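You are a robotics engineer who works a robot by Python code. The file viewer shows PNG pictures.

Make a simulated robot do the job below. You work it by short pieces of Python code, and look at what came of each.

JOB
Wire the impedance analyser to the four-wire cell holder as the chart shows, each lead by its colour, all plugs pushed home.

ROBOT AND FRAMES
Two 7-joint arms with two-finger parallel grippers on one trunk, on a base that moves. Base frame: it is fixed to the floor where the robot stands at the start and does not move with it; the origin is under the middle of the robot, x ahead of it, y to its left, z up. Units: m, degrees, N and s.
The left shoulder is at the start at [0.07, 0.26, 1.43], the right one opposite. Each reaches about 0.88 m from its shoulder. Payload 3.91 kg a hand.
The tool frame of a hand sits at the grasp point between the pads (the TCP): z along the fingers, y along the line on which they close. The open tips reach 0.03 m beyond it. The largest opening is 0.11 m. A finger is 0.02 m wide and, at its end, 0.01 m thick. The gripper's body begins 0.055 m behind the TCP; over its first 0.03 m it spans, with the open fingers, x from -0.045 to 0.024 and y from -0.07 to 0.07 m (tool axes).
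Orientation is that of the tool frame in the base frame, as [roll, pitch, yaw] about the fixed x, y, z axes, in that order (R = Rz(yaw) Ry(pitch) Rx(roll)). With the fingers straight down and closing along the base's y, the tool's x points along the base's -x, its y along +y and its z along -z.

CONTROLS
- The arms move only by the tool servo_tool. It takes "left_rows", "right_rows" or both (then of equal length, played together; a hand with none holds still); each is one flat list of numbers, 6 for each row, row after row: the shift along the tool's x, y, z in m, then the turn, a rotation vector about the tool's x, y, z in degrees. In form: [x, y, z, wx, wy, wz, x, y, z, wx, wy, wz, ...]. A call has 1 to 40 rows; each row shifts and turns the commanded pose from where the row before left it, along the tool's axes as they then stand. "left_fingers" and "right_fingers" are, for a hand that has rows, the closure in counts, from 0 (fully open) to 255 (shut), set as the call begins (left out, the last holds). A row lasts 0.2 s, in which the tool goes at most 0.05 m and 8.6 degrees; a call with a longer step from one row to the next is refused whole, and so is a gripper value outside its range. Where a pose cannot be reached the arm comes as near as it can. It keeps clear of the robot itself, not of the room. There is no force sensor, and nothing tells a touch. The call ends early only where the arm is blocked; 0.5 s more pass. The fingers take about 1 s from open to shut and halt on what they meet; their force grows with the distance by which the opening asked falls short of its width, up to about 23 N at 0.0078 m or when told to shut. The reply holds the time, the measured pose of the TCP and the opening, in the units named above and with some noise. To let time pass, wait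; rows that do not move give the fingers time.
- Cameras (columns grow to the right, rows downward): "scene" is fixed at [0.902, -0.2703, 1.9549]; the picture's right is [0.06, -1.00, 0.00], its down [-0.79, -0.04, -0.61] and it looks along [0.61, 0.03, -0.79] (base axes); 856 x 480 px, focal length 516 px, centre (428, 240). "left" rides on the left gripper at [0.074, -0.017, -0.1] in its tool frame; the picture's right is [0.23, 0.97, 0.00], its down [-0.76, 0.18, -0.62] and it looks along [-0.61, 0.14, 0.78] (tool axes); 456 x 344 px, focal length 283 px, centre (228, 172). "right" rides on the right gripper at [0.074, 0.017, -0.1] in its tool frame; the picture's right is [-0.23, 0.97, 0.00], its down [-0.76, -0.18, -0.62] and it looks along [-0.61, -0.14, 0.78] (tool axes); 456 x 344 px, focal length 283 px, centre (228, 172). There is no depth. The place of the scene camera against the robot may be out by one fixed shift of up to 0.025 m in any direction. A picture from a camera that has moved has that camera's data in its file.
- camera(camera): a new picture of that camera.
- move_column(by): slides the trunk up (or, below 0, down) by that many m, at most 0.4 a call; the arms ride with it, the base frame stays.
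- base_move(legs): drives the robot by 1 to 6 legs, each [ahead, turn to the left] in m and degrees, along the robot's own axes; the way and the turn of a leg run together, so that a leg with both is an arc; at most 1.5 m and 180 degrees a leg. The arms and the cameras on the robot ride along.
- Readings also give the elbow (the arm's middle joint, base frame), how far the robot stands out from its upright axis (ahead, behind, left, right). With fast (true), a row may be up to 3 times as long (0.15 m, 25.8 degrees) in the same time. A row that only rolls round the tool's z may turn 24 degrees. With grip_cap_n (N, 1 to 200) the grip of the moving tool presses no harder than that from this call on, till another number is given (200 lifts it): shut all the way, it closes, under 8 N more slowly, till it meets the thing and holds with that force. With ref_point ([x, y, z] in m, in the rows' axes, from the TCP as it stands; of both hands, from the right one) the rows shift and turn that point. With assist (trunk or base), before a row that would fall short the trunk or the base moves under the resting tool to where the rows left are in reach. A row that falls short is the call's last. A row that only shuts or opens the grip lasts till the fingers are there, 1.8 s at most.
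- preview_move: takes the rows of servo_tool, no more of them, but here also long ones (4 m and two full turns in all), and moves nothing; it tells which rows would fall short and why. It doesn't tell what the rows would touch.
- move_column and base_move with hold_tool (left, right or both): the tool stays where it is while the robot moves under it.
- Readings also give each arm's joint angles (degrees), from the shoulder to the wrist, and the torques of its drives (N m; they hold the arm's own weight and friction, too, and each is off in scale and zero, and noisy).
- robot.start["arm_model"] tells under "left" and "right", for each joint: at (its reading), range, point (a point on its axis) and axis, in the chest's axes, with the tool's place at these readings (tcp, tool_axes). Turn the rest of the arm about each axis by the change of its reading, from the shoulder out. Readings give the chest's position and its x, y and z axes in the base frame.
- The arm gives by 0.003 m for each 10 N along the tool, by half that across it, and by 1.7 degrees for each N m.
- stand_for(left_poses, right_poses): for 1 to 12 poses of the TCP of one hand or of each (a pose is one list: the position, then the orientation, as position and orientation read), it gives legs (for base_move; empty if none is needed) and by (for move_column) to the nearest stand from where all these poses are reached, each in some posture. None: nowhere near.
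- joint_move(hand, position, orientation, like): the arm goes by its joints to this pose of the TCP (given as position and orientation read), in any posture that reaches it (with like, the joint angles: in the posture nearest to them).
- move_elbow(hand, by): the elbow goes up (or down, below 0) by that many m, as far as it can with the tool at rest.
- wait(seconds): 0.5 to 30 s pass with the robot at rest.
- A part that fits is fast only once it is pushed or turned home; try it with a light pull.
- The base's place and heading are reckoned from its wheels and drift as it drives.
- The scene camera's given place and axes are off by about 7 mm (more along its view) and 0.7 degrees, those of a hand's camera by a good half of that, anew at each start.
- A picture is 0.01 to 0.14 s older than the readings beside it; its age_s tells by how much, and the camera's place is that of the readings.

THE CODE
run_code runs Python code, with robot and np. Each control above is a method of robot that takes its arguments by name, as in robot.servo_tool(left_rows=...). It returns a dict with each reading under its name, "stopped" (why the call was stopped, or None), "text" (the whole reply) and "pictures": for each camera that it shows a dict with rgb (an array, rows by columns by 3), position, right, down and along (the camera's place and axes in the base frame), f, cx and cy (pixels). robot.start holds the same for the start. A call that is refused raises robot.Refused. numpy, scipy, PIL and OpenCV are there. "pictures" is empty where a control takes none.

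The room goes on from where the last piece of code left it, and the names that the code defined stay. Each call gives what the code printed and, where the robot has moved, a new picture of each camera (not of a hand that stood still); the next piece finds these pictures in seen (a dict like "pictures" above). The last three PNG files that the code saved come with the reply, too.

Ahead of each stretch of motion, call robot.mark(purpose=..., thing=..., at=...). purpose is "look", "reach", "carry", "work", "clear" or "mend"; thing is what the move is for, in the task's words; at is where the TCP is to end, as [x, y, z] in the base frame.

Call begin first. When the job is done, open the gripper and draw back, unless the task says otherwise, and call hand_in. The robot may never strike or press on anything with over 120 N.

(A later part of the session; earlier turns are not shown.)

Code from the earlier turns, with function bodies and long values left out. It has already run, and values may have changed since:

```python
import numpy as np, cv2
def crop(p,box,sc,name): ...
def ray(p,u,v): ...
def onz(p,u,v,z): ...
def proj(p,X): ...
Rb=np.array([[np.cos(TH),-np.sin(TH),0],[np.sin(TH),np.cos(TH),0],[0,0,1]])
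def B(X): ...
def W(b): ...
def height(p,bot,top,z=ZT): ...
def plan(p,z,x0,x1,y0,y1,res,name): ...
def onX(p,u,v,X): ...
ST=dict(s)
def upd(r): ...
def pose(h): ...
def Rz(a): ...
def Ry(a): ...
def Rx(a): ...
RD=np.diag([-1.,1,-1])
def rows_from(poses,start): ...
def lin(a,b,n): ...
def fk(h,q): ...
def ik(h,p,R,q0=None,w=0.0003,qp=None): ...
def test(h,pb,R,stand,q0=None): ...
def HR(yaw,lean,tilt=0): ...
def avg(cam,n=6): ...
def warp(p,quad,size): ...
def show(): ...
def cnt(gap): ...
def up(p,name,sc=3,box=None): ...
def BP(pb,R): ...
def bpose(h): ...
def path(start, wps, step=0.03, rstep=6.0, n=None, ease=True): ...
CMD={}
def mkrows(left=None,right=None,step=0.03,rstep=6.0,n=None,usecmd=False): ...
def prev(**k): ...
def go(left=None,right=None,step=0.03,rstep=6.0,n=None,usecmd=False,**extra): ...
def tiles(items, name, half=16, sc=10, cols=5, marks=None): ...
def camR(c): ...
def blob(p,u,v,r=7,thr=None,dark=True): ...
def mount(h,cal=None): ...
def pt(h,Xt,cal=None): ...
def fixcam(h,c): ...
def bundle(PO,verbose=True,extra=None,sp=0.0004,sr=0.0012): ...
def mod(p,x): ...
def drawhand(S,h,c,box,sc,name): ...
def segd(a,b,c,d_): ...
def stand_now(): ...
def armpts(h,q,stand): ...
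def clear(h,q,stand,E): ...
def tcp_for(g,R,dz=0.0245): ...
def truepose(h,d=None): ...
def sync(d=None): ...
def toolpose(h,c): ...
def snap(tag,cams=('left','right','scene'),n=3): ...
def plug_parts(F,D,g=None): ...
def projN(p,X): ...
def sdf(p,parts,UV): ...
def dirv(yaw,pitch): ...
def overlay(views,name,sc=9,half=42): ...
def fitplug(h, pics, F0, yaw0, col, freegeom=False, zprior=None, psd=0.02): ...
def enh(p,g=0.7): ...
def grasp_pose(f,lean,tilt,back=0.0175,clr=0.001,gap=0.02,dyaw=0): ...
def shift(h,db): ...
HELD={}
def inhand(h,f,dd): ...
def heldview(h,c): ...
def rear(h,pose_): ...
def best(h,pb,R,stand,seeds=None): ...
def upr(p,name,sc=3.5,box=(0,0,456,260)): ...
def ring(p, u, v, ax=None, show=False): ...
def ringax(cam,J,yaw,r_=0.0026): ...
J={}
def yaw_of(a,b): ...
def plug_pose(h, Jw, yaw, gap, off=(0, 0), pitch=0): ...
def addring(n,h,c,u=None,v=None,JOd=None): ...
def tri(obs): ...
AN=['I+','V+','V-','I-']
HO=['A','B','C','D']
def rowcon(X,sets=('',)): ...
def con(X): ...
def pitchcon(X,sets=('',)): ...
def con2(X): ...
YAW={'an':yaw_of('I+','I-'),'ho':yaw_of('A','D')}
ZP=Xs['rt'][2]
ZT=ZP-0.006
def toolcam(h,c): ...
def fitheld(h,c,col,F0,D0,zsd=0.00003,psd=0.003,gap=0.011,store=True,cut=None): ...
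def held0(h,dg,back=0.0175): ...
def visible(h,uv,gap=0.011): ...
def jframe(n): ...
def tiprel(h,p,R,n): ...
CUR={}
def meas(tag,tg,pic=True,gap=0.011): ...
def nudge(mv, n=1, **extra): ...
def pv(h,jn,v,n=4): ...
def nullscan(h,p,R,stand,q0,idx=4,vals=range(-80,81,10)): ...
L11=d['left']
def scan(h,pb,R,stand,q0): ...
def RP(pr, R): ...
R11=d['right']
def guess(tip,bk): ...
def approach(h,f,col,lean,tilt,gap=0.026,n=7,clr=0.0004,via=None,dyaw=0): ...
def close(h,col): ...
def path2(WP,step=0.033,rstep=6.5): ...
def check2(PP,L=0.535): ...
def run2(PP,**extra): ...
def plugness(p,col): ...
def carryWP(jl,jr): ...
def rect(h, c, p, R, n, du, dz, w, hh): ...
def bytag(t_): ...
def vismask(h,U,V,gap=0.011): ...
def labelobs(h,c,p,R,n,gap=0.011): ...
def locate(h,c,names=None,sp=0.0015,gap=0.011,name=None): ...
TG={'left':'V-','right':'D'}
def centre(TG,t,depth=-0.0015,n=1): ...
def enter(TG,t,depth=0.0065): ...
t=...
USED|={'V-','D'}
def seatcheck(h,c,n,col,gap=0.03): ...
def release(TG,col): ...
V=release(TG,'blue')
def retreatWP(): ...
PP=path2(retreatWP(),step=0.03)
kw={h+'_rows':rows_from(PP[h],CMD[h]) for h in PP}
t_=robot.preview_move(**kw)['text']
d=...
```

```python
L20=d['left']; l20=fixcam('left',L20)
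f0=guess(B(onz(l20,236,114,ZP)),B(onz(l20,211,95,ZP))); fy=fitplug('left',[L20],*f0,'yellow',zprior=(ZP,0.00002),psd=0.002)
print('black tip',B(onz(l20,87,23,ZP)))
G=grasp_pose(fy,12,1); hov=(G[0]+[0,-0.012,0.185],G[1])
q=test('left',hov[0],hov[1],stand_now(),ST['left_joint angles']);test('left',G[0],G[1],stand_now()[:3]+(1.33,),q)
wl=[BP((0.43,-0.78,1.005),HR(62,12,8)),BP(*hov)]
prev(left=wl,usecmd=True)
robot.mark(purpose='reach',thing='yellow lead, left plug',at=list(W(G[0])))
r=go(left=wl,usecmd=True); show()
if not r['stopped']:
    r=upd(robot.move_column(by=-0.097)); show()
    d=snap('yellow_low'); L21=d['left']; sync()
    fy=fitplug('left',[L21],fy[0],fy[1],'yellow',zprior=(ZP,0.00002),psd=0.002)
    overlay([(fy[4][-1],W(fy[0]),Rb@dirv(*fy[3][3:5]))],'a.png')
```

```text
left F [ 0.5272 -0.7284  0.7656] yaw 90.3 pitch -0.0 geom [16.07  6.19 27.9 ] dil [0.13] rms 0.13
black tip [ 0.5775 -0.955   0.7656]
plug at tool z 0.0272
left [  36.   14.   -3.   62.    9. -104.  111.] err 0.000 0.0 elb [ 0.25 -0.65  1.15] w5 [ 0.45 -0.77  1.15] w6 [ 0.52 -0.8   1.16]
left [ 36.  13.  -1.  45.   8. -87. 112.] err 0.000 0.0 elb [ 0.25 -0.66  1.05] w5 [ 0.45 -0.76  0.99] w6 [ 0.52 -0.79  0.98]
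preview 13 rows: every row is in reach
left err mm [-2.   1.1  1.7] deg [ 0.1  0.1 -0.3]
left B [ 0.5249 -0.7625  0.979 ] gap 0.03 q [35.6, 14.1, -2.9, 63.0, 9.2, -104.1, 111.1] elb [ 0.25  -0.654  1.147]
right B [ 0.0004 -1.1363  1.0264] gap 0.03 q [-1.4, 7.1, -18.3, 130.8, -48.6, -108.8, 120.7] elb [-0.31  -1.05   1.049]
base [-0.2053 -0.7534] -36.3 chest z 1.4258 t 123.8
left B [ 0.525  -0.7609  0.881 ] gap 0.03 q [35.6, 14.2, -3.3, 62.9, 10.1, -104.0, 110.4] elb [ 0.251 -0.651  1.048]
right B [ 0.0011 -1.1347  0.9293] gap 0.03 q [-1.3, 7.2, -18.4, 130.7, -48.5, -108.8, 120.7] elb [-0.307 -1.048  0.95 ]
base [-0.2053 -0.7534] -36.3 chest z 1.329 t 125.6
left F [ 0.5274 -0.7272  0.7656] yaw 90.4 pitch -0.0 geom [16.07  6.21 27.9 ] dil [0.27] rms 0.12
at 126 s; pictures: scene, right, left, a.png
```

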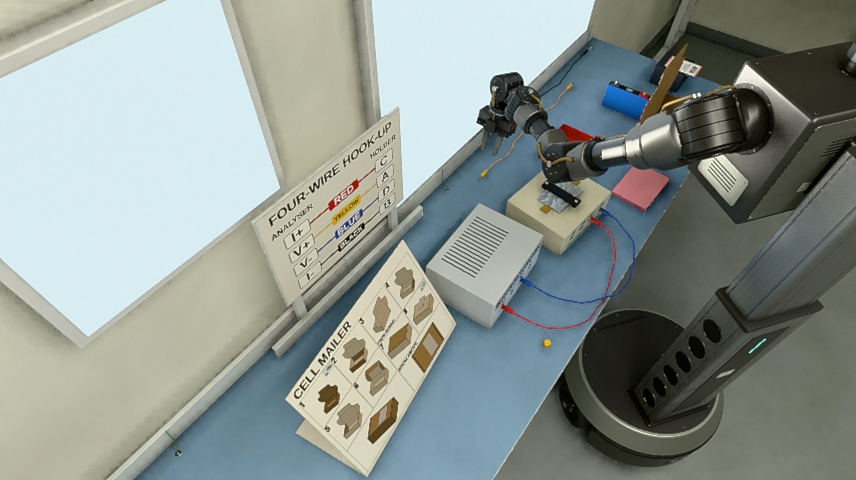

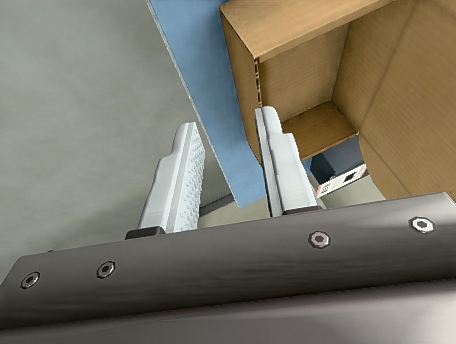

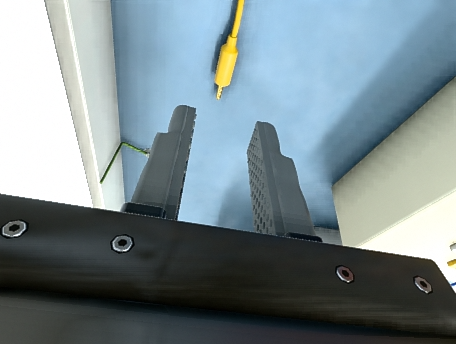

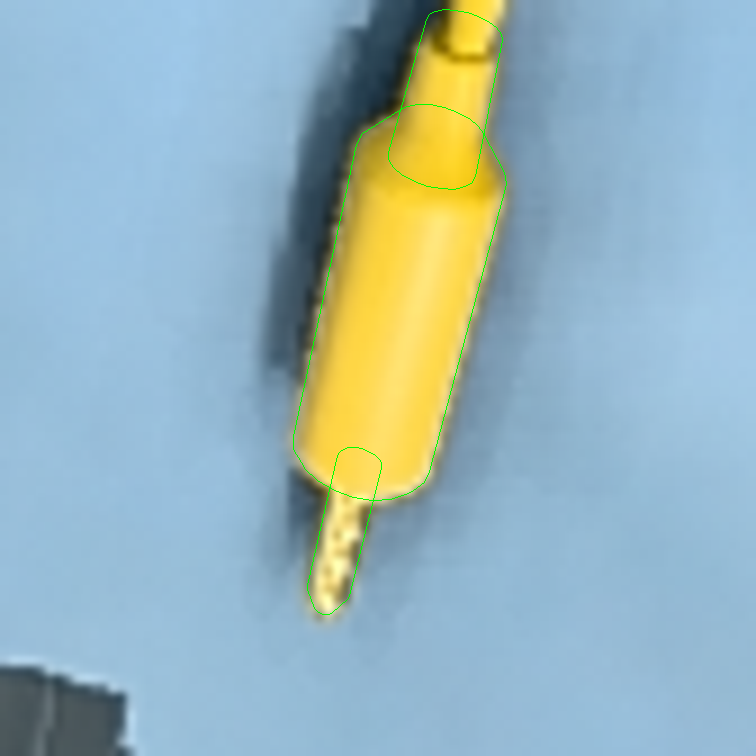

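```python
a=approach('left',fy,'yellow',12,1,clr=0.0003)
if a and abs(a[1][1])<0.003 and abs(a[1][0]+0.017)<0.0035 and a[2]<0.0012: close('left','yellow')
```

```text
plug at tool z 0.0265
left err mm [-1.7 -1.  -0.7] deg [-0.2  0.3  0. ]
left F [ 0.5278 -0.7279  0.7656] yaw 90.4 pitch -0.1 geom [16.07  6.21 27.9 ] dil [0.09] rms 0.12
plug front in tool [-17.5  -2.6  29.5] yaw off 0.0 tcp z 0.791 want 0.7916 [21.77, 5.55, -1.08, 8.59, 0.43, 0.12, -0.2]
gap 0.0111 z 0.791 0.7917
left held F [-17.87  -0.06  29.95] lean 11.7 yaw -0.5 tip [-33.61  -0.21  33.22] dil 0.44 rms 0.11
at 128 s; pictures: scene, left, a.png, b.png
```

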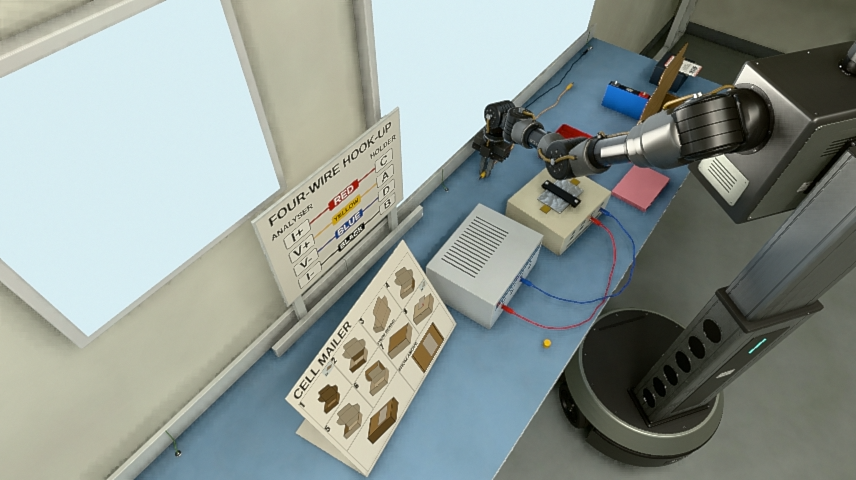

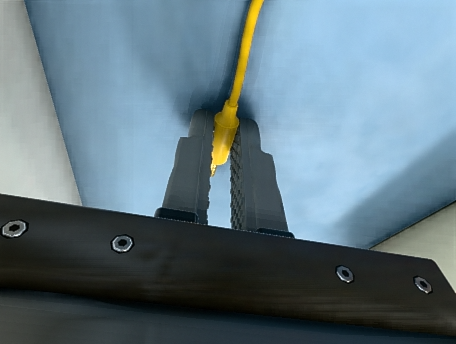

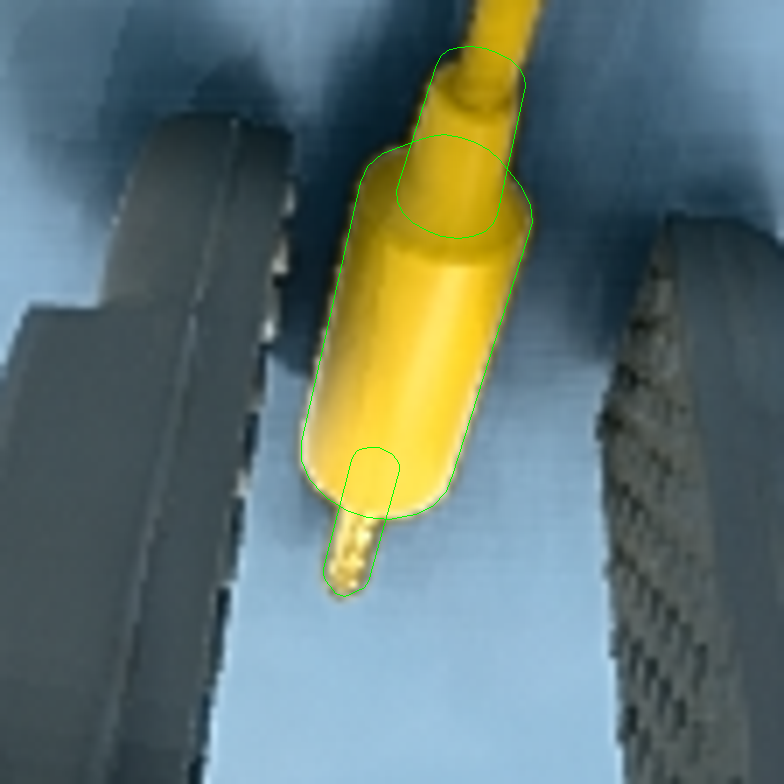

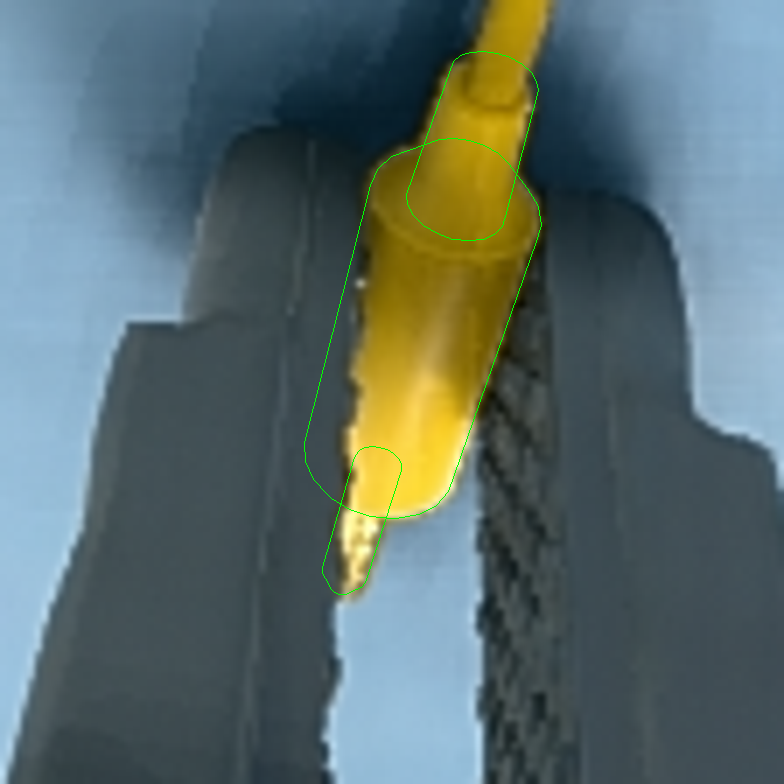

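```python
st=stand_now()
for hd in (12,15):
    for h,n in (('left','V+'),('right','A'),('left','I-'),('right','B')):
        R=HR(YAW['an' if len(n)>1 else 'ho'],12); pb=tcp_for(B(J[n])-[0.012,0,0],R)
        print(hd,n,scan(h,pb,R,(st[0],st[1],hd,1.425),[8,0,-40,100,-17,-85,80] if h=='right' else [8,0,0,100,-17,-85,0]))
for hd in (12,15):
    test('left',(0.47,-0.51,0.97),HR(92,14,10),st[:2]+(hd,1.329),[56,-9.6,-26,43,0,-93,101])
p,R=CMD['left']; pb=B(p)
wl=[BP(pb+[0,0.004,0.04],Rb.T@R),BP((0.512,-0.715,0.965),HR(78,12,9))]
prev(left=wl,usecmd=True,step=0.025)
```

```text
12 V+ -50:(8,14,-69) -30:(4,4,-75) -10:(3,0,-77) 10:(3,-5,-77) 30:(6,-10,-75) 50:(12,-18,-69)
12 A -50:(24,-2,-78) -30:(18,-1,-82) -10:(15,-1,-83) 10:(13,-2,-83) 30:(12,-5,-82) 50:(9,-10,-78)
12 I- -50:(13,15,-68) -30:(5,7,-75) -10:(2,2,-77) 10:(1,-1,-77) 30:(2,-7,-75) 50:(4,-18,-68)
12 B -70:(29,3,-71) -50:(18,4,-82) -30:(14,4,-84) -10:(11,4,-85) 10:(10,3,-85) 30:(9,1,-84) 50:(7,-1,-82) 70:(2,-12,-71)
15 V+ -50:(12,14,-67) -30:(6,4,-75) -10:(5,0,-77) 10:(5,-5,-77) 30:(7,-10,-75) 50:(14,-19,-67)
15 A -50:(22,0,-80) -30:(17,0,-83) -10:(14,0,-84) 10:(13,0,-84) 30:(11,-3,-83) 50:(9,-7,-80)
15 I- -50:(17,14,-67) -30:(8,6,-75) -10:(5,1,-76) 10:(3,-2,-76) 30:(3,-8,-75) 50:(6,-19,-67)
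15 B -70:(25,5,-75) -50:(16,5,-83) -30:(12,6,-85) -10:(10,6,-85) 10:(9,5,-85) 30:(8,4,-85) 50:(7,0,-83) 70:(3,-7,-75)
left [ 54. -10. -26.  45.   2. -92. 103.] err 0.000 0.0 elb [ 0.14 -0.49  1.14] w5 [ 0.36 -0.54  1.14] w6 [ 0.44 -0.56  1.15]
left [ 58. -14. -27.  37.   2. -88. 103.] err 0.000 0.0 elb [ 0.13 -0.5   1.16] w5 [ 0.36 -0.54  1.15] w6 [ 0.44 -0.56  1.15]
preview 9 rows: every row is in reach
at 128 s; pictures: scene
```

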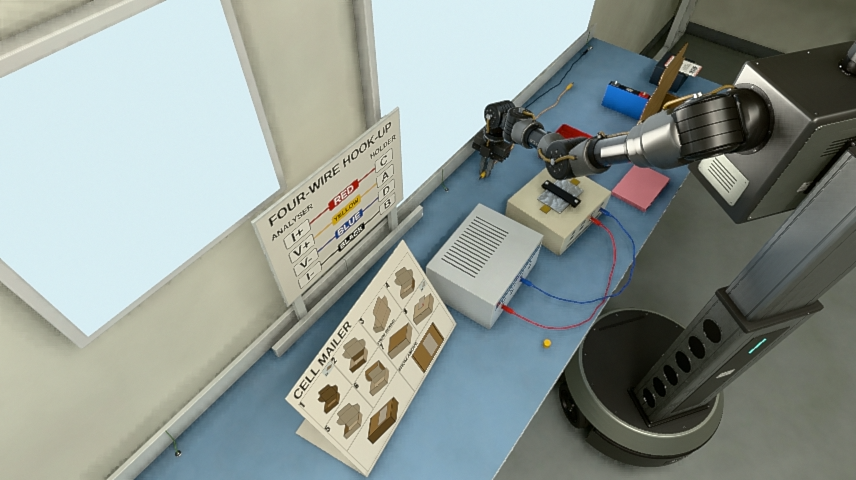

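```python
robot.mark(purpose='carry',thing='yellow lead',at=list(W([0.472,-0.513,0.965])))
r=go(left=wl,usecmd=True,step=0.025)
if not r['stopped']:
    r=upd(robot.base_move(legs=[[0,16.5]])); show()
if not r['stopped']:
    robot.mark(purpose='reach',thing='yellow lead, right plug',at=list(W([0.5,-1.02,0.79])))
    r=upd(robot.base_move(legs=[[0,12.3-stand_now()[2]]],hold_tool='left')); show()
d=snap('yeldrag'); sync()
up(d['scene'],'a.png',6,(440,60,640,220)); upr(d['right'],'b.png')
```

```text
left err mm [-0.1 -1.  -0.9] deg [-0.4  0.2  0.3]
left B [ 0.4677 -0.5089  0.9646] gap 0.0111 q [27.9, 19.2, 0.3, 89.6, 3.0, -114.5, 103.2] elb [ 0.171 -0.477  1.029]
right B [ 0.1019 -1.0592  0.9294] gap 0.03 q [-1.3, 7.3, -18.5, 130.7, -48.6, -108.7, 120.9] elb [-0.217 -1.07   0.951]
base [-0.204 -0.756] -19.3 chest z 1.3291 t 132.1
left B [ 0.4703 -0.5122  0.9648] gap 0.0111 q [57.1, -11.3, -26.0, 38.2, 2.0, -90.6, 105.5] elb [ 0.144 -0.505  1.152]
right B [ 0.215  -0.8536  0.9298] gap 0.03 q [-1.2, 7.4, -18.6, 130.6, -48.0, -108.8, 120.7] elb [-0.053 -1.026  0.952]
base [-0.2059 -0.7574] 12.0 chest z 1.3291 t 137.4
at 137 s; pictures: scene, right, left, a.png, b.png
```

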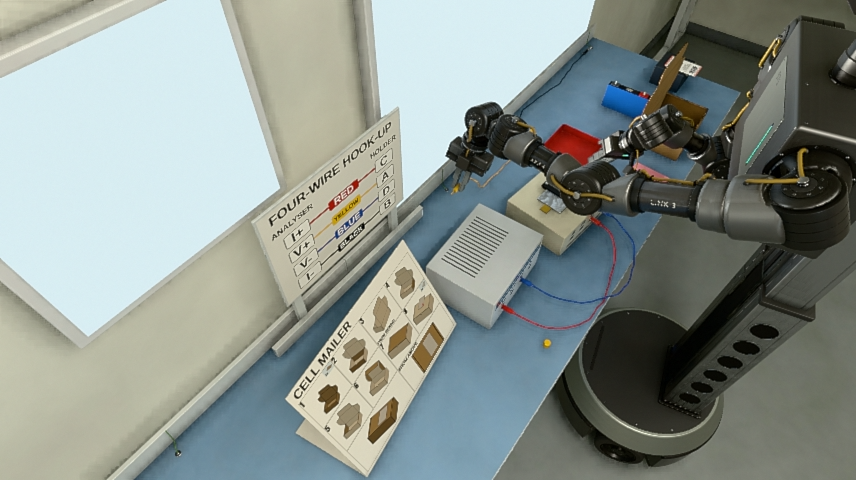

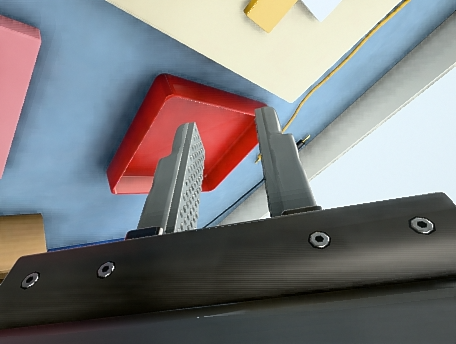

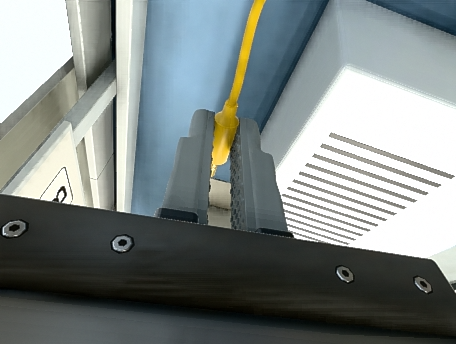

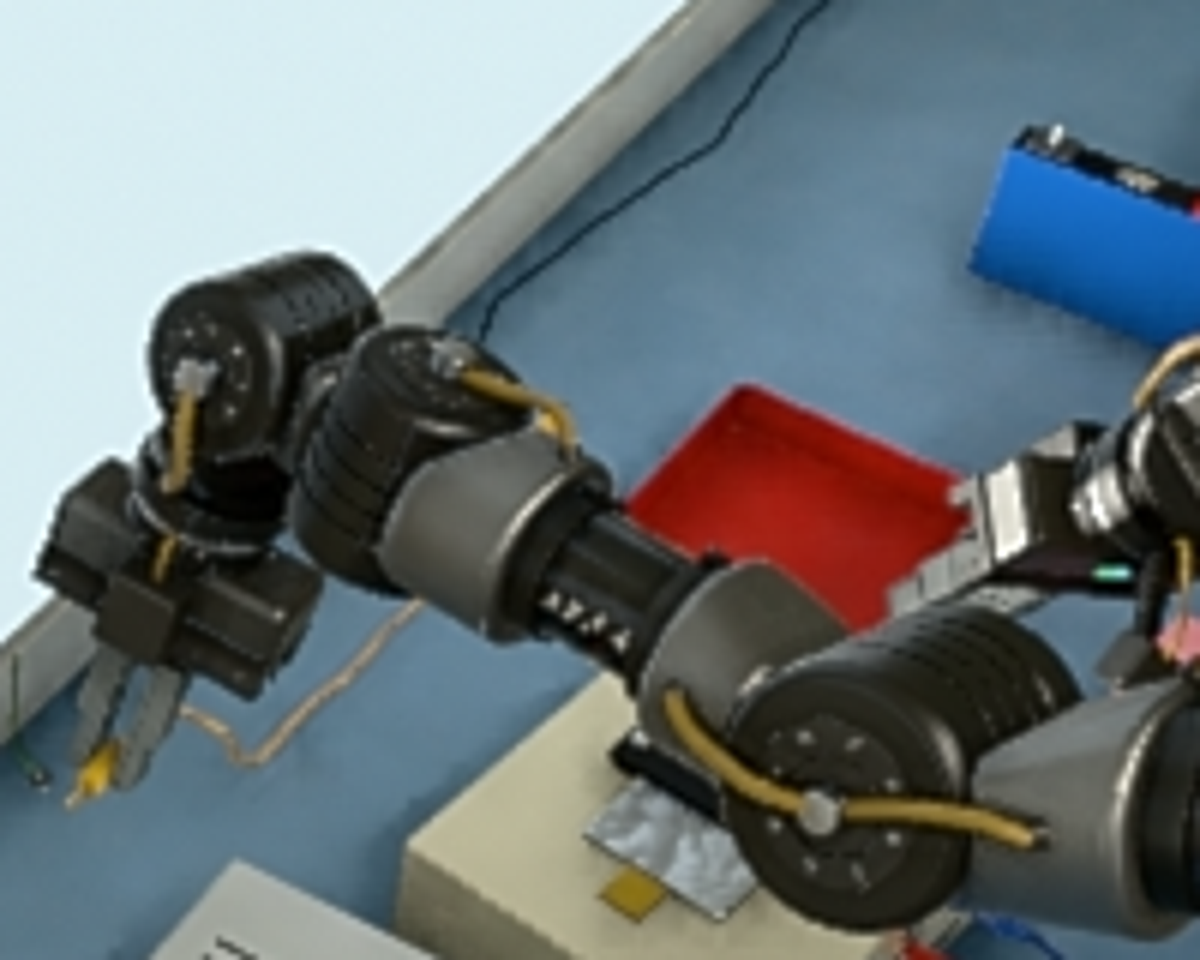

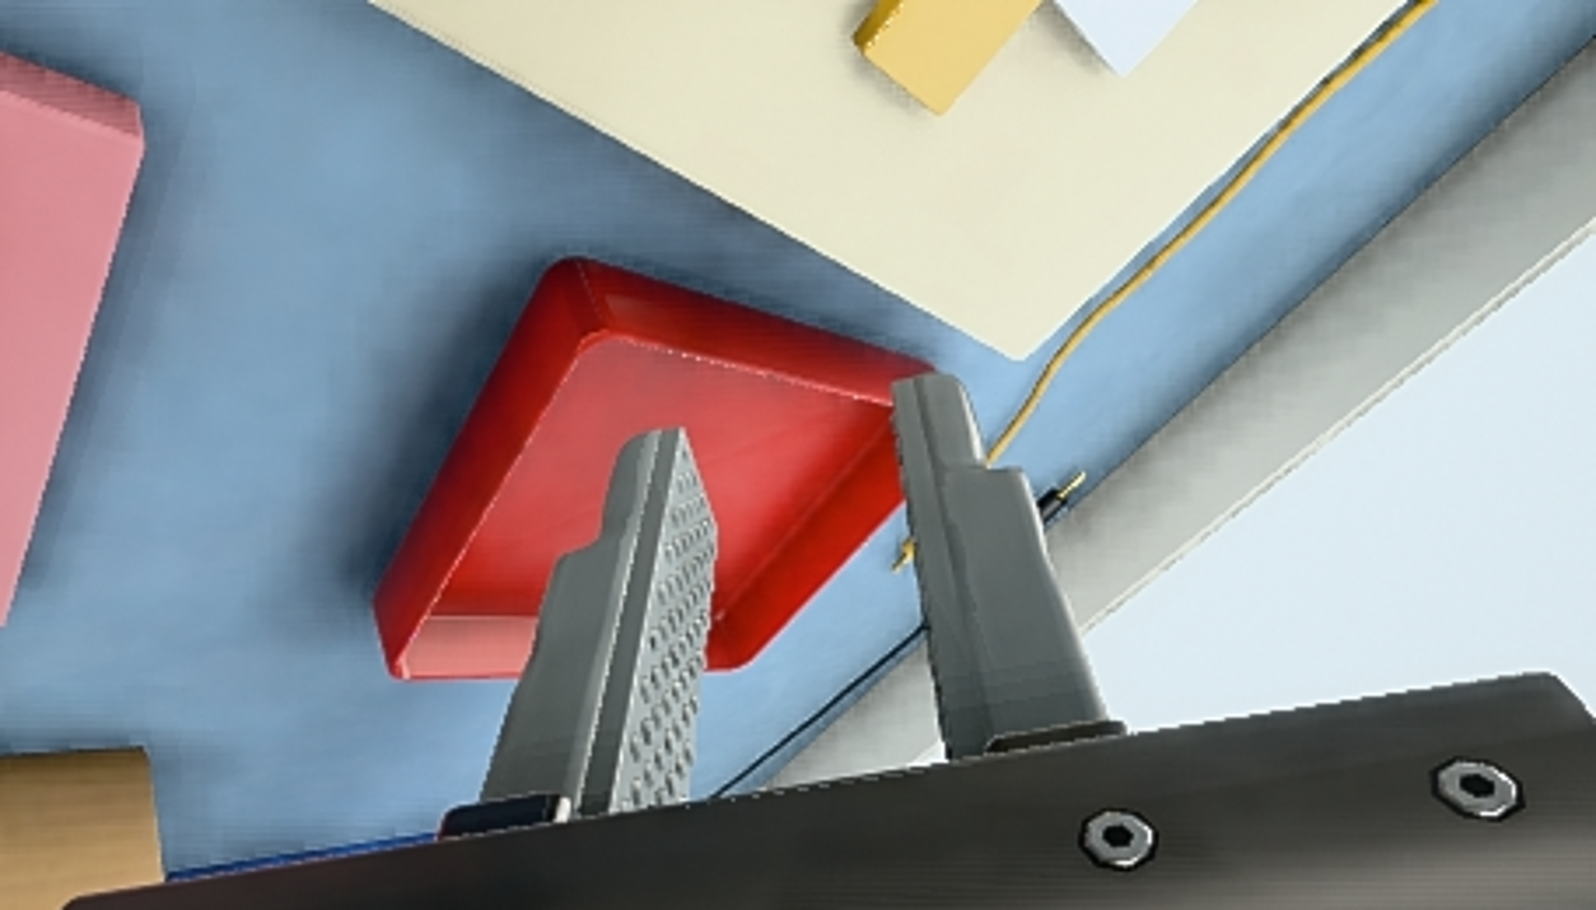

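```python
r22=fixcam('right',d['right']); tip=B(onz(r22,255,162.5,ZP)); print(tip,B(onz(r22,283,132,ZT+.003)))
f0=(tip+[0,0.016,0],-90); G=grasp_pose(f0,12,2); hov=(G[0]+[-0.003,0.014,0.085],G[1])
q=test('right',hov[0],hov[1],stand_now(),[39,10,-8,57,-3,-98,105]);test('right',G[0],G[1],stand_now(),q)
wr=[BP((0.37,-0.94,0.93),HR(-72,14,12)),BP(*hov)]
prev(right=wr,usecmd=True)
robot.mark(purpose='reach',thing='yellow lead, right plug',at=list(W(G[0])))
r=go(right=wr,usecmd=True); show()
d=snap('yelhovR',cams=('right',)); R23=d['right']; sync()
upr(R23,'a.png',4)
```

```text
[ 0.5127 -1.0414  0.7656] [ 0.5122 -0.963   0.7626]
plug at tool z 0.0275
right [ 42.  10.  -6.  52.  -4. -94. 104.] err 0.000 0.0 elb [ 0.2  -1.    1.07] w5 [ 0.43 -0.97  1.06] w6 [ 0.5  -0.95  1.06]
right [ 48.   9.  -9.  24.  -2. -72. 103.] err 0.000 0.0 elb [ 0.22 -0.99  1.1 ] w5 [ 0.43 -0.97  1.  ] w6 [ 0.51 -0.96  0.98]
preview 13 rows: every row is in reach
right err mm [ 0.7  1.6 -0.3] deg [ 0.1 -0.2  0.2]
left B [ 0.4707 -0.5122  0.9646] gap 0.0111 q [57.1, -11.3, -26.0, 38.2, 2.0, -90.6, 105.5] elb [ 0.144 -0.505  1.152]
right B [ 0.5094 -0.9865  0.8772] gap 0.03 q [43.0, 11.6, -3.9, 50.6, -19.7, -93.5, 117.2] elb [ 0.202 -1.007  1.078]
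base [-0.2059 -0.7574] 12.0 chest z 1.3296 t 140.4
at 140 s; pictures: scene, right, a.png
```

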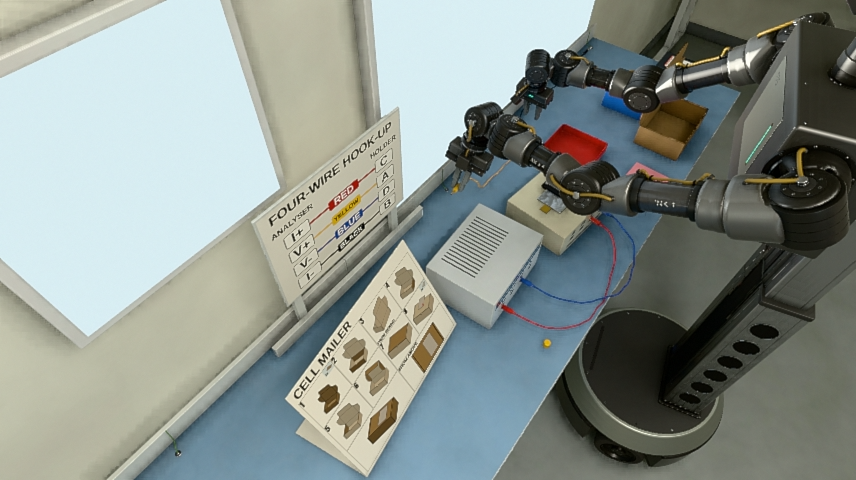

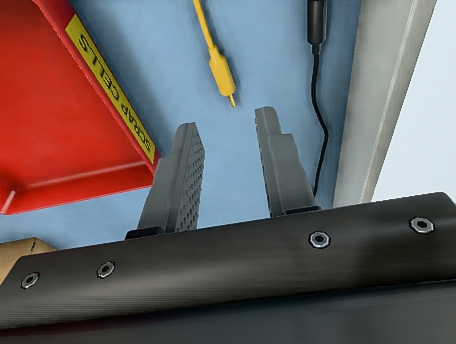

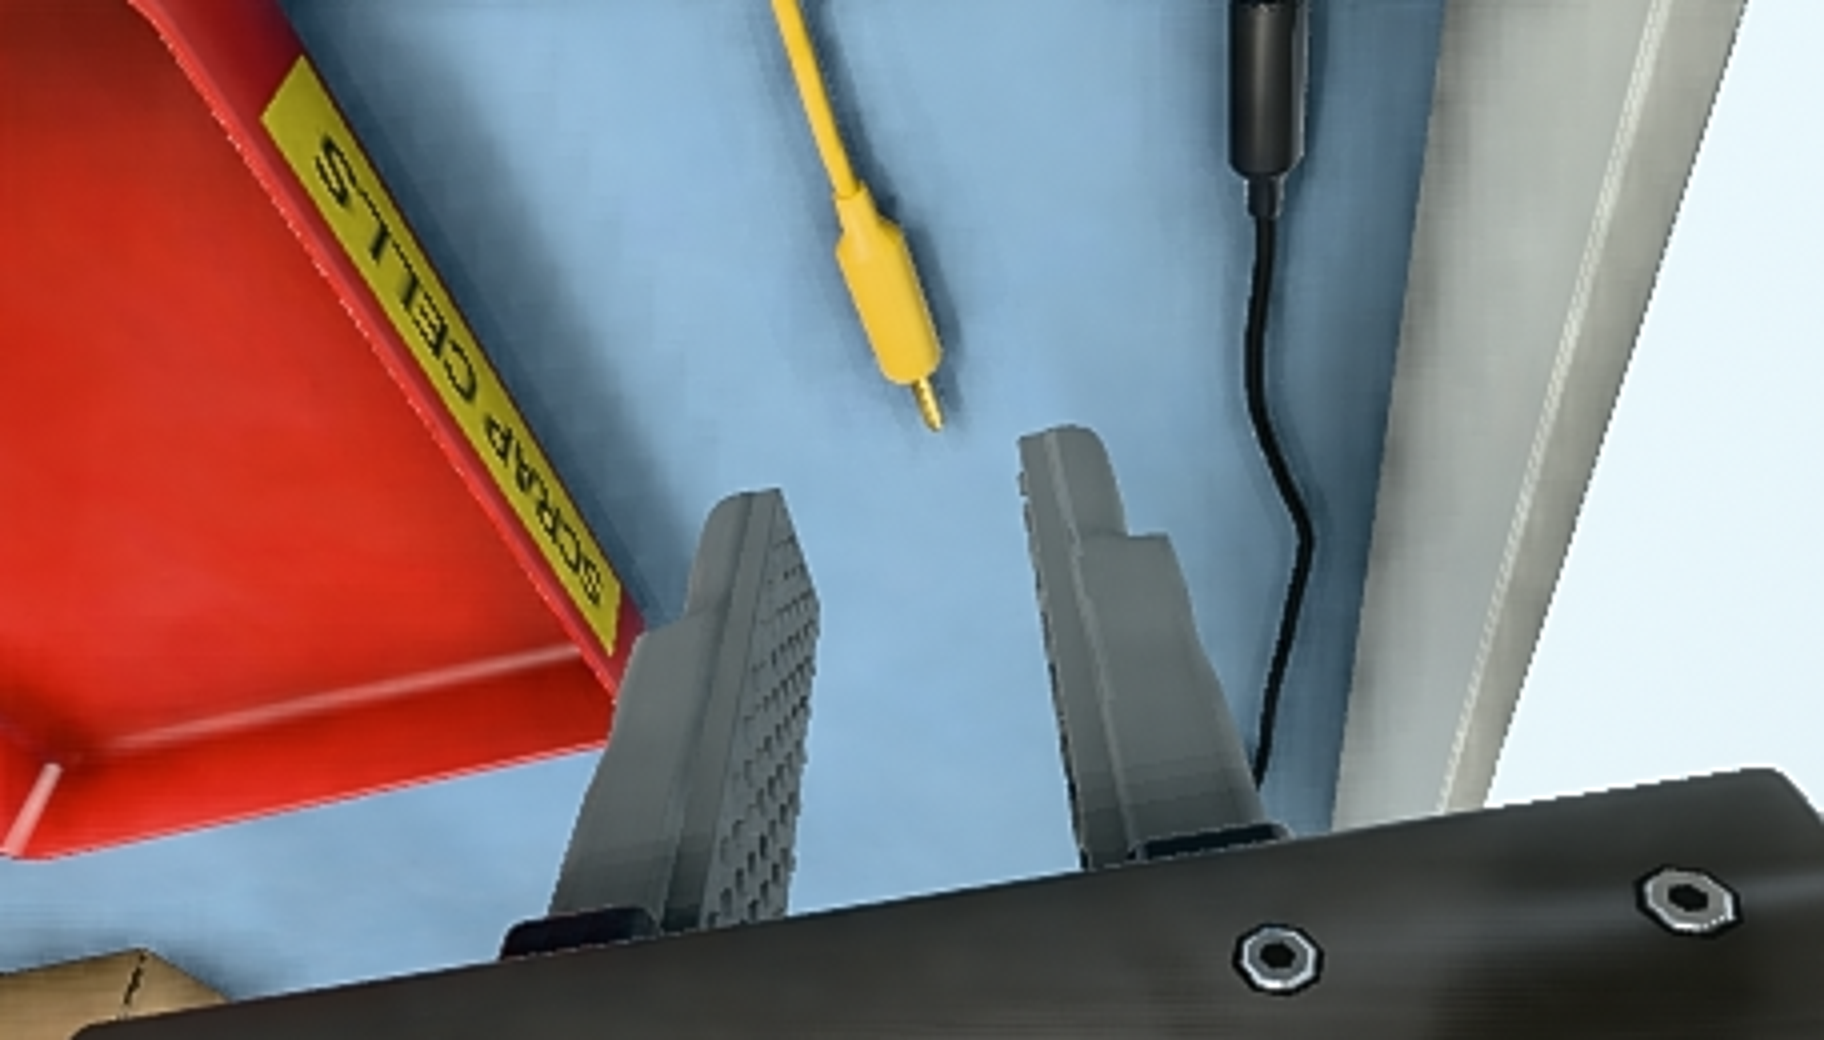

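```python
r23=fixcam('right',R23)
f0=guess(B(onz(r23,234.5,108,ZP)),B(onz(r23,216,58,ZP)))
fy2=fitplug('right',[R23],*f0,'yellow',zprior=(ZP,0.00002),psd=0.002)
print('black plug rear',B(onz(r23,316.3,53,ZP)),B(onz(r23,317,10,ZP)),'upstand',B(onz(r23,361,0,ZT)),B(onz(r23,334,200,ZT)))
a=approach('right',fy2,'yellow',12,1,clr=0.0002)
if a and abs(a[1][1])<0.003 and abs(a[1][0]+0.017)<0.0035 and a[2]<0.0012: close('right','yellow')
```

```text
right F [ 0.5096 -1.0246  0.7656] yaw -85.2 pitch -0.0 geom [16.07  6.21 27.9 ] dil [0.25] rms 0.12
black plug rear [ 0.5797 -1.0108  0.7656] [ 0.5797 -0.9804  0.7656] upstand [ 0.6107 -0.9842  0.7596] [ 0.6086 -1.2322  0.7596]
plug at tool z 0.0264
right err mm [-0.  -0.4 -0.4] deg [-0.3  0.2  0.1]
right F [ 0.5101 -1.0236  0.7656] yaw -85.1 pitch -0.1 geom [16.07  6.21 27.9 ] dil [0.08] rms 0.13
plug front in tool [-16.1   1.2  29.8] yaw off 0.1 tcp z 0.7914 want 0.7915 [30.53, 3.74, 2.82, 4.4, 0.11, -0.34, 0.13]
gap 0.011 z 0.7914 0.7912
right held F [-17.26   0.27  29.95] lean 12.1 yaw 1.1 tip [-32.98   0.59  33.31] dil 0.31 rms 0.13
at 143 s; pictures: scene, right, a.png, b.png
```

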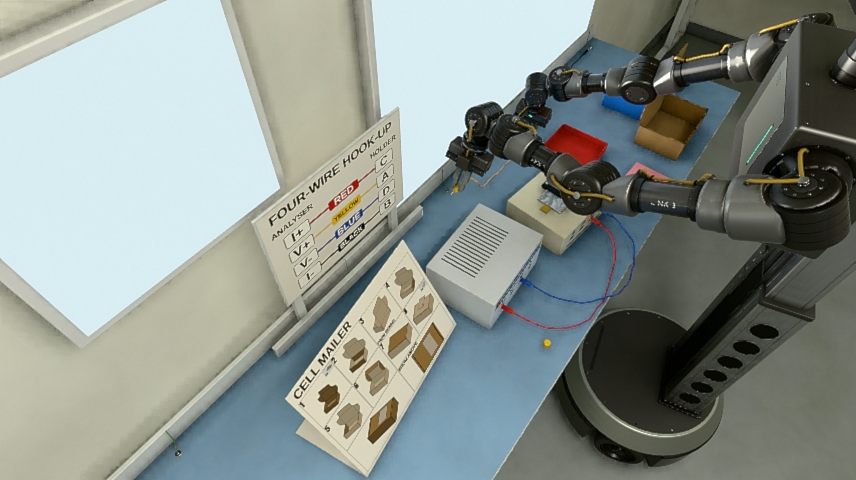

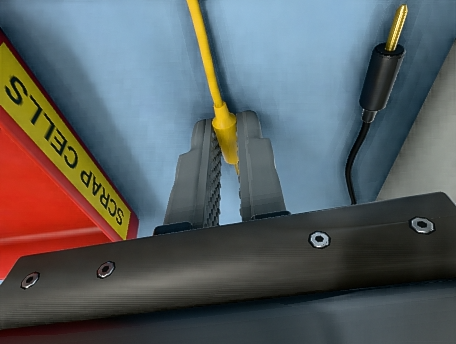

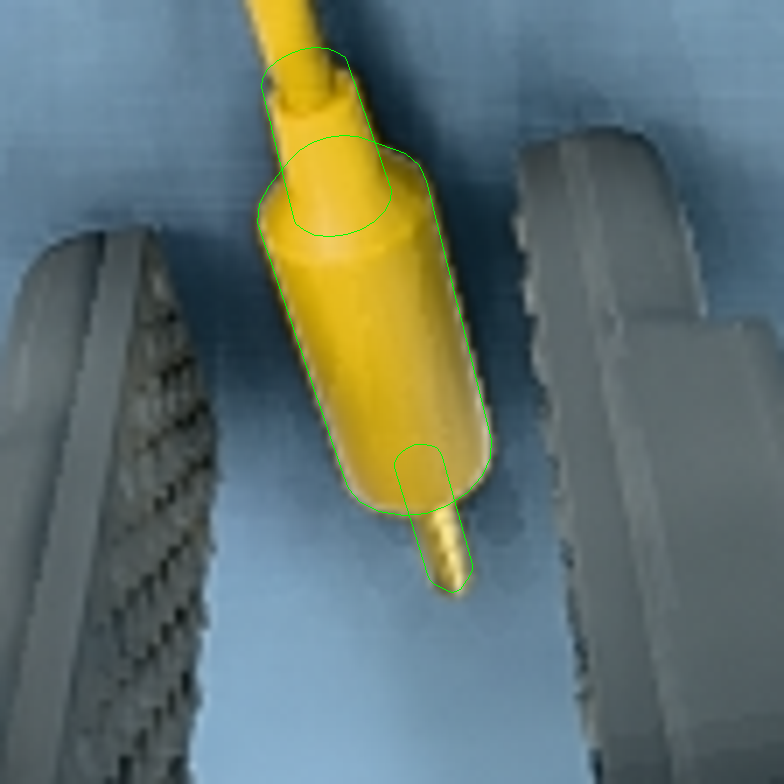

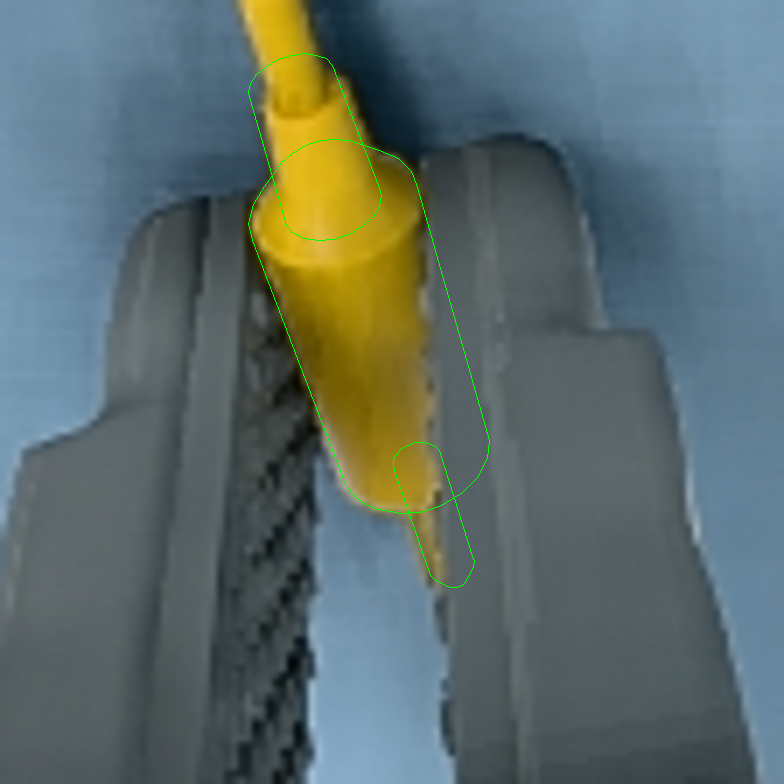

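```python
HELD['right']=(np.array([-0.0171,0.0,0.02995]),HELD['right'][1]); HELD['left']=(np.array([-0.0179,0.0001,0.02995]),HELD['left'][1])
robot.mark(purpose='carry',thing='yellow lead',at=list(plug_pose('left',J['V+'],YAW['an'],0.003)[0]))
r=upd(robot.move_column(by=0.096)); show()
d=snap('yelup'); sync()
overlay([(toolcam(h,d[h]),*HELD[h]) for h in ('right','left')],'c.png',sc=7,half=56)
TG={'left':'V+','right':'A'}
WP=carryWP('V+','A'); PP=path2(WP); kw=check2(PP,0.53)
if 'every row' in robot.preview_move(**kw)['text']:
    r=run2(PP); show()
    d=snap('yelpre')
    for h,n in TG.items():
        p,R,ob=locate(h,d[h],names=AN if h=='left' else HO); tiprel(h,p,R,n); CUR[h]=(p,R)
    upr(d['left'],'a.png');upr(d['right'],'b.png')
```

```text
left B [ 0.4708 -0.5131  1.0597] gap 0.0111 q [57.1, -11.4, -26.1, 38.0, 2.2, -90.4, 105.3] elb [ 0.143 -0.501  1.25 ]
right B [ 0.5062 -1.0021  0.8857] gap 0.011 q [47.5, 12.5, -12.6, 26.0, -17.8, -71.4, 113.9] elb [ 0.219 -1.004  1.199]
base [-0.2059 -0.7574] 12.0 chest z 1.4261 t 144.7
28 rows: right hand would fall short: row 19 (row 19: joint 5, 6 at its end (1 is at the shoulder); short by 0.013 m and 1.0 degrees; another posture of the arm reaches the last pose; with assist the robot looks for a place from which the rows are in reach)
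span/X/lowest 0.49/0.49/0.86 0.49/0.48/0.87 0.49/0.48/0.88 0.49/0.47/0.89 0.50/0.46/0.91 0.50/0.44/0.92 0.51/0.42/0.93 0.51/0.39/0.93 0.51/0.36/0.93 0.51/0.33/0.93 0.51/0.30/0.92 0.51/0.26/0.92 0.51/0.23/0.91 0.50/0.20/0.90 0.50/0.17/0.89 0.48/0.15/0.87 0.46/0.14/0.84 0.44/0.12/0.82 0.41/0.11/0.80 0.39/0.10/0.78 0.36/0.09/0.76 0.34/0.09/0.74 0.32/0.09/0.73 0.30/0.09/0.72 0.28/0.09/0.70 0.27/0.09/0.69 0.26/0.10/0.67 0.24/0.10/0.66
at 145 s; pictures: scene, right, left, c.png
```

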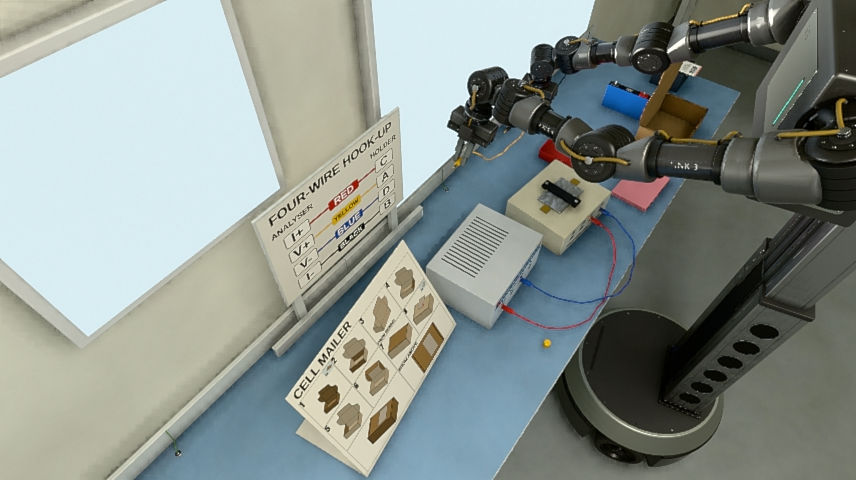

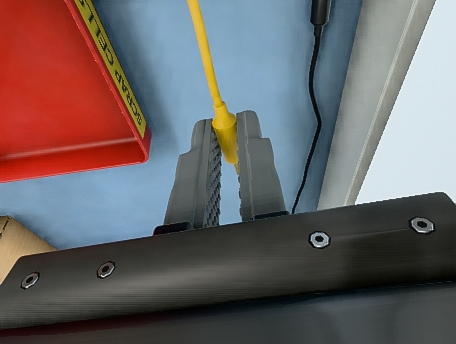

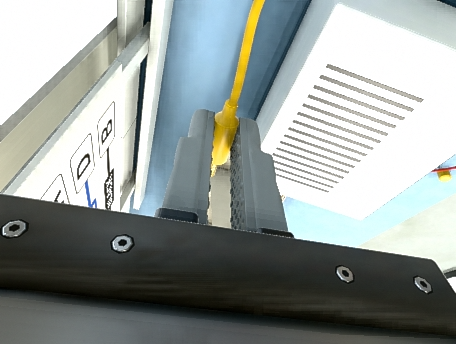

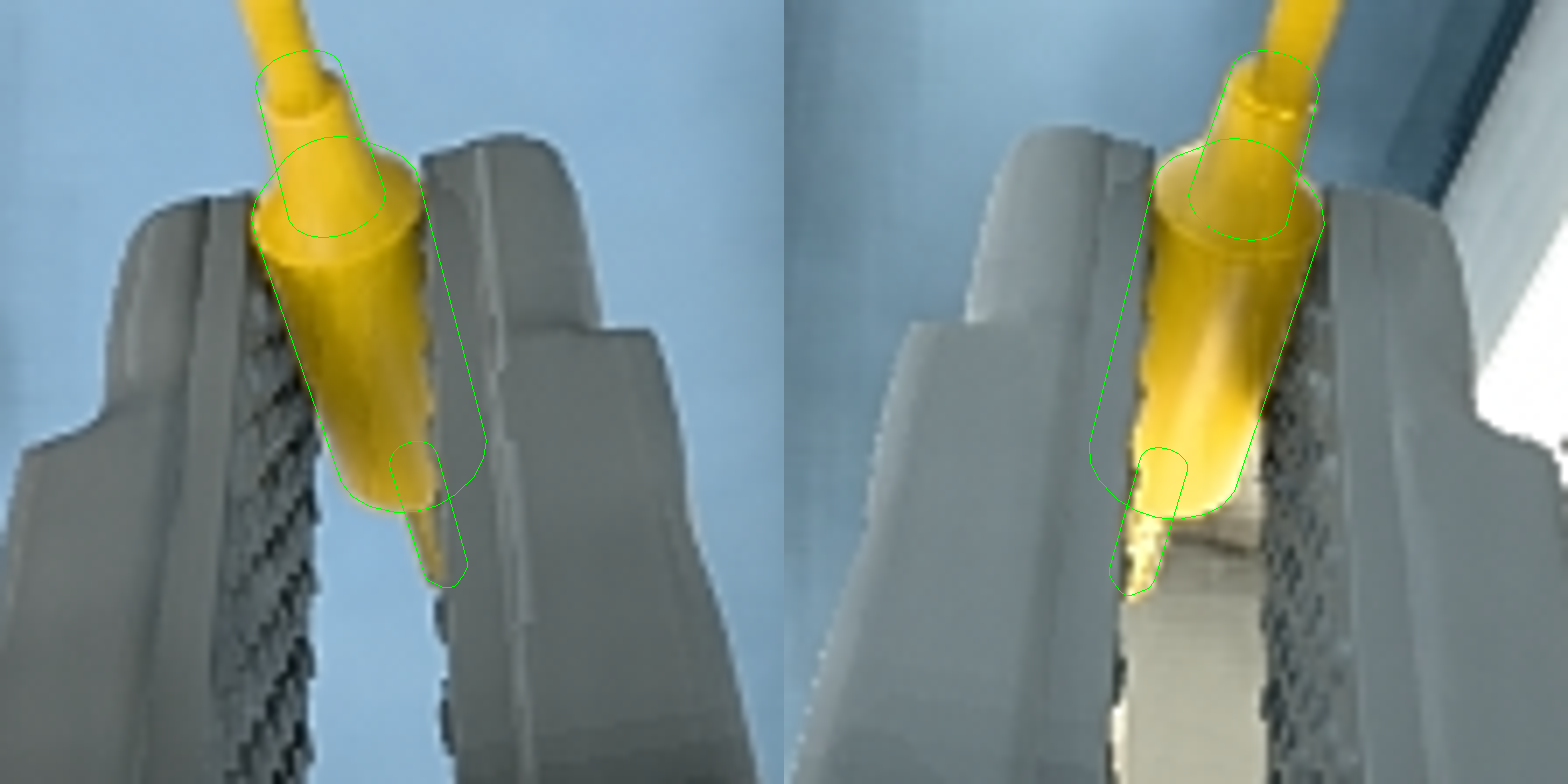

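```python
ok=False
for y3,l3,t3,y4,l4 in ((-20,28,14,0,26),(-12,32,14,4,30),(-5,36,12,8,33)):
    WP=carryWP('V+','A'); WP['right'][2]=BP(B(WP['right'][2][0]),HR(y3,l3,t3)); WP['right'][3]=BP(B(WP['right'][3][0])+[0.005,0,-0.005],HR(y4,l4,3)); WP['right'][1]=BP(B(WP['right'][1][0]),HR(-58,17,19))
    for h,n in TG.items(): WP[h][-1]=plug_pose(h,J[n],YAW['an' if h=='left' else 'ho'],0.03,(0,0.028),3)
    PP=path2(WP); kw={h+'_rows':rows_from(PP[h],CMD[h]) for h in PP}; t_=robot.preview_move(**kw)['text']; print(t_)
    if 'every row' in t_: ok=True; break
if ok:
    check2(PP,0.53); r=run2(PP); show()
    d=snap('yelpre')
    for h,n in TG.items():
        p,R,ob=locate(h,d[h],names=AN if h=='left' else HO); tiprel(h,p,R,n); CUR[h]=(p,R)
    upr(d['left'],'a.png');upr(d['right'],'b.png')
```

```text
every row is in reach
29 rows: every row is in reach
span/X/lowest 0.49/0.49/0.86 0.49/0.48/0.87 0.49/0.47/0.88 0.49/0.47/0.90 0.50/0.46/0.91 0.50/0.44/0.92 0.51/0.42/0.93 0.51/0.40/0.93 0.51/0.37/0.93 0.51/0.34/0.93 0.51/0.31/0.93 0.51/0.28/0.93 0.51/0.25/0.92 0.51/0.22/0.92 0.50/0.19/0.90 0.50/0.17/0.89 0.49/0.15/0.87 0.47/0.14/0.84 0.44/0.12/0.82 0.42/0.11/0.80 0.39/0.10/0.78 0.37/0.10/0.76 0.34/0.09/0.74 0.32/0.09/0.73 0.30/0.09/0.71 0.28/0.09/0.70 0.27/0.10/0.68 0.26/0.10/0.67 0.24/0.11/0.65
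left err mm [-1.4 -0.1 -1.4]
right err mm [ 0.5 -2.9  0.3]
left B [ 0.1418 -0.3932  0.8546] gap 0.0111 q [-5.2, -6.1, 12.7, 100.4, -6.8, -80.2, -17.0] elb [-0.189 -0.52   1.046]
right B [ 0.1046 -0.6392  0.8564] gap 0.011 q [18.3, -3.9, -62.1, 80.5, -56.4, -90.1, 136.5] elb [ 0.035 -0.917  1.075]
base [-0.2059 -0.7574] 12.0 chest z 1.4261 t 151.8
left shift mm [-0.36 -0.19 -0.05] res [('tV-', [0.1, -0.1]), ('oI-', [-0.0, 0.0]), ('tI-', [-0.0, -0.1])]
left tip rel V+ (in,left,up) mm [-31.42   0.92  26.63] angles yaw/pitch [-0.09  3.22]
right shift mm [-0.28  1.16 -0.74] res [('tC', [-0.3, -0.2]), ('tD', [0.3, -0.0])]
right tip rel A (in,left,up) mm [-30.44  -0.18  28.07] angles yaw/pitch [0.35 2.67]
at 152 s; pictures: scene, right, left, a.png, b.png
```

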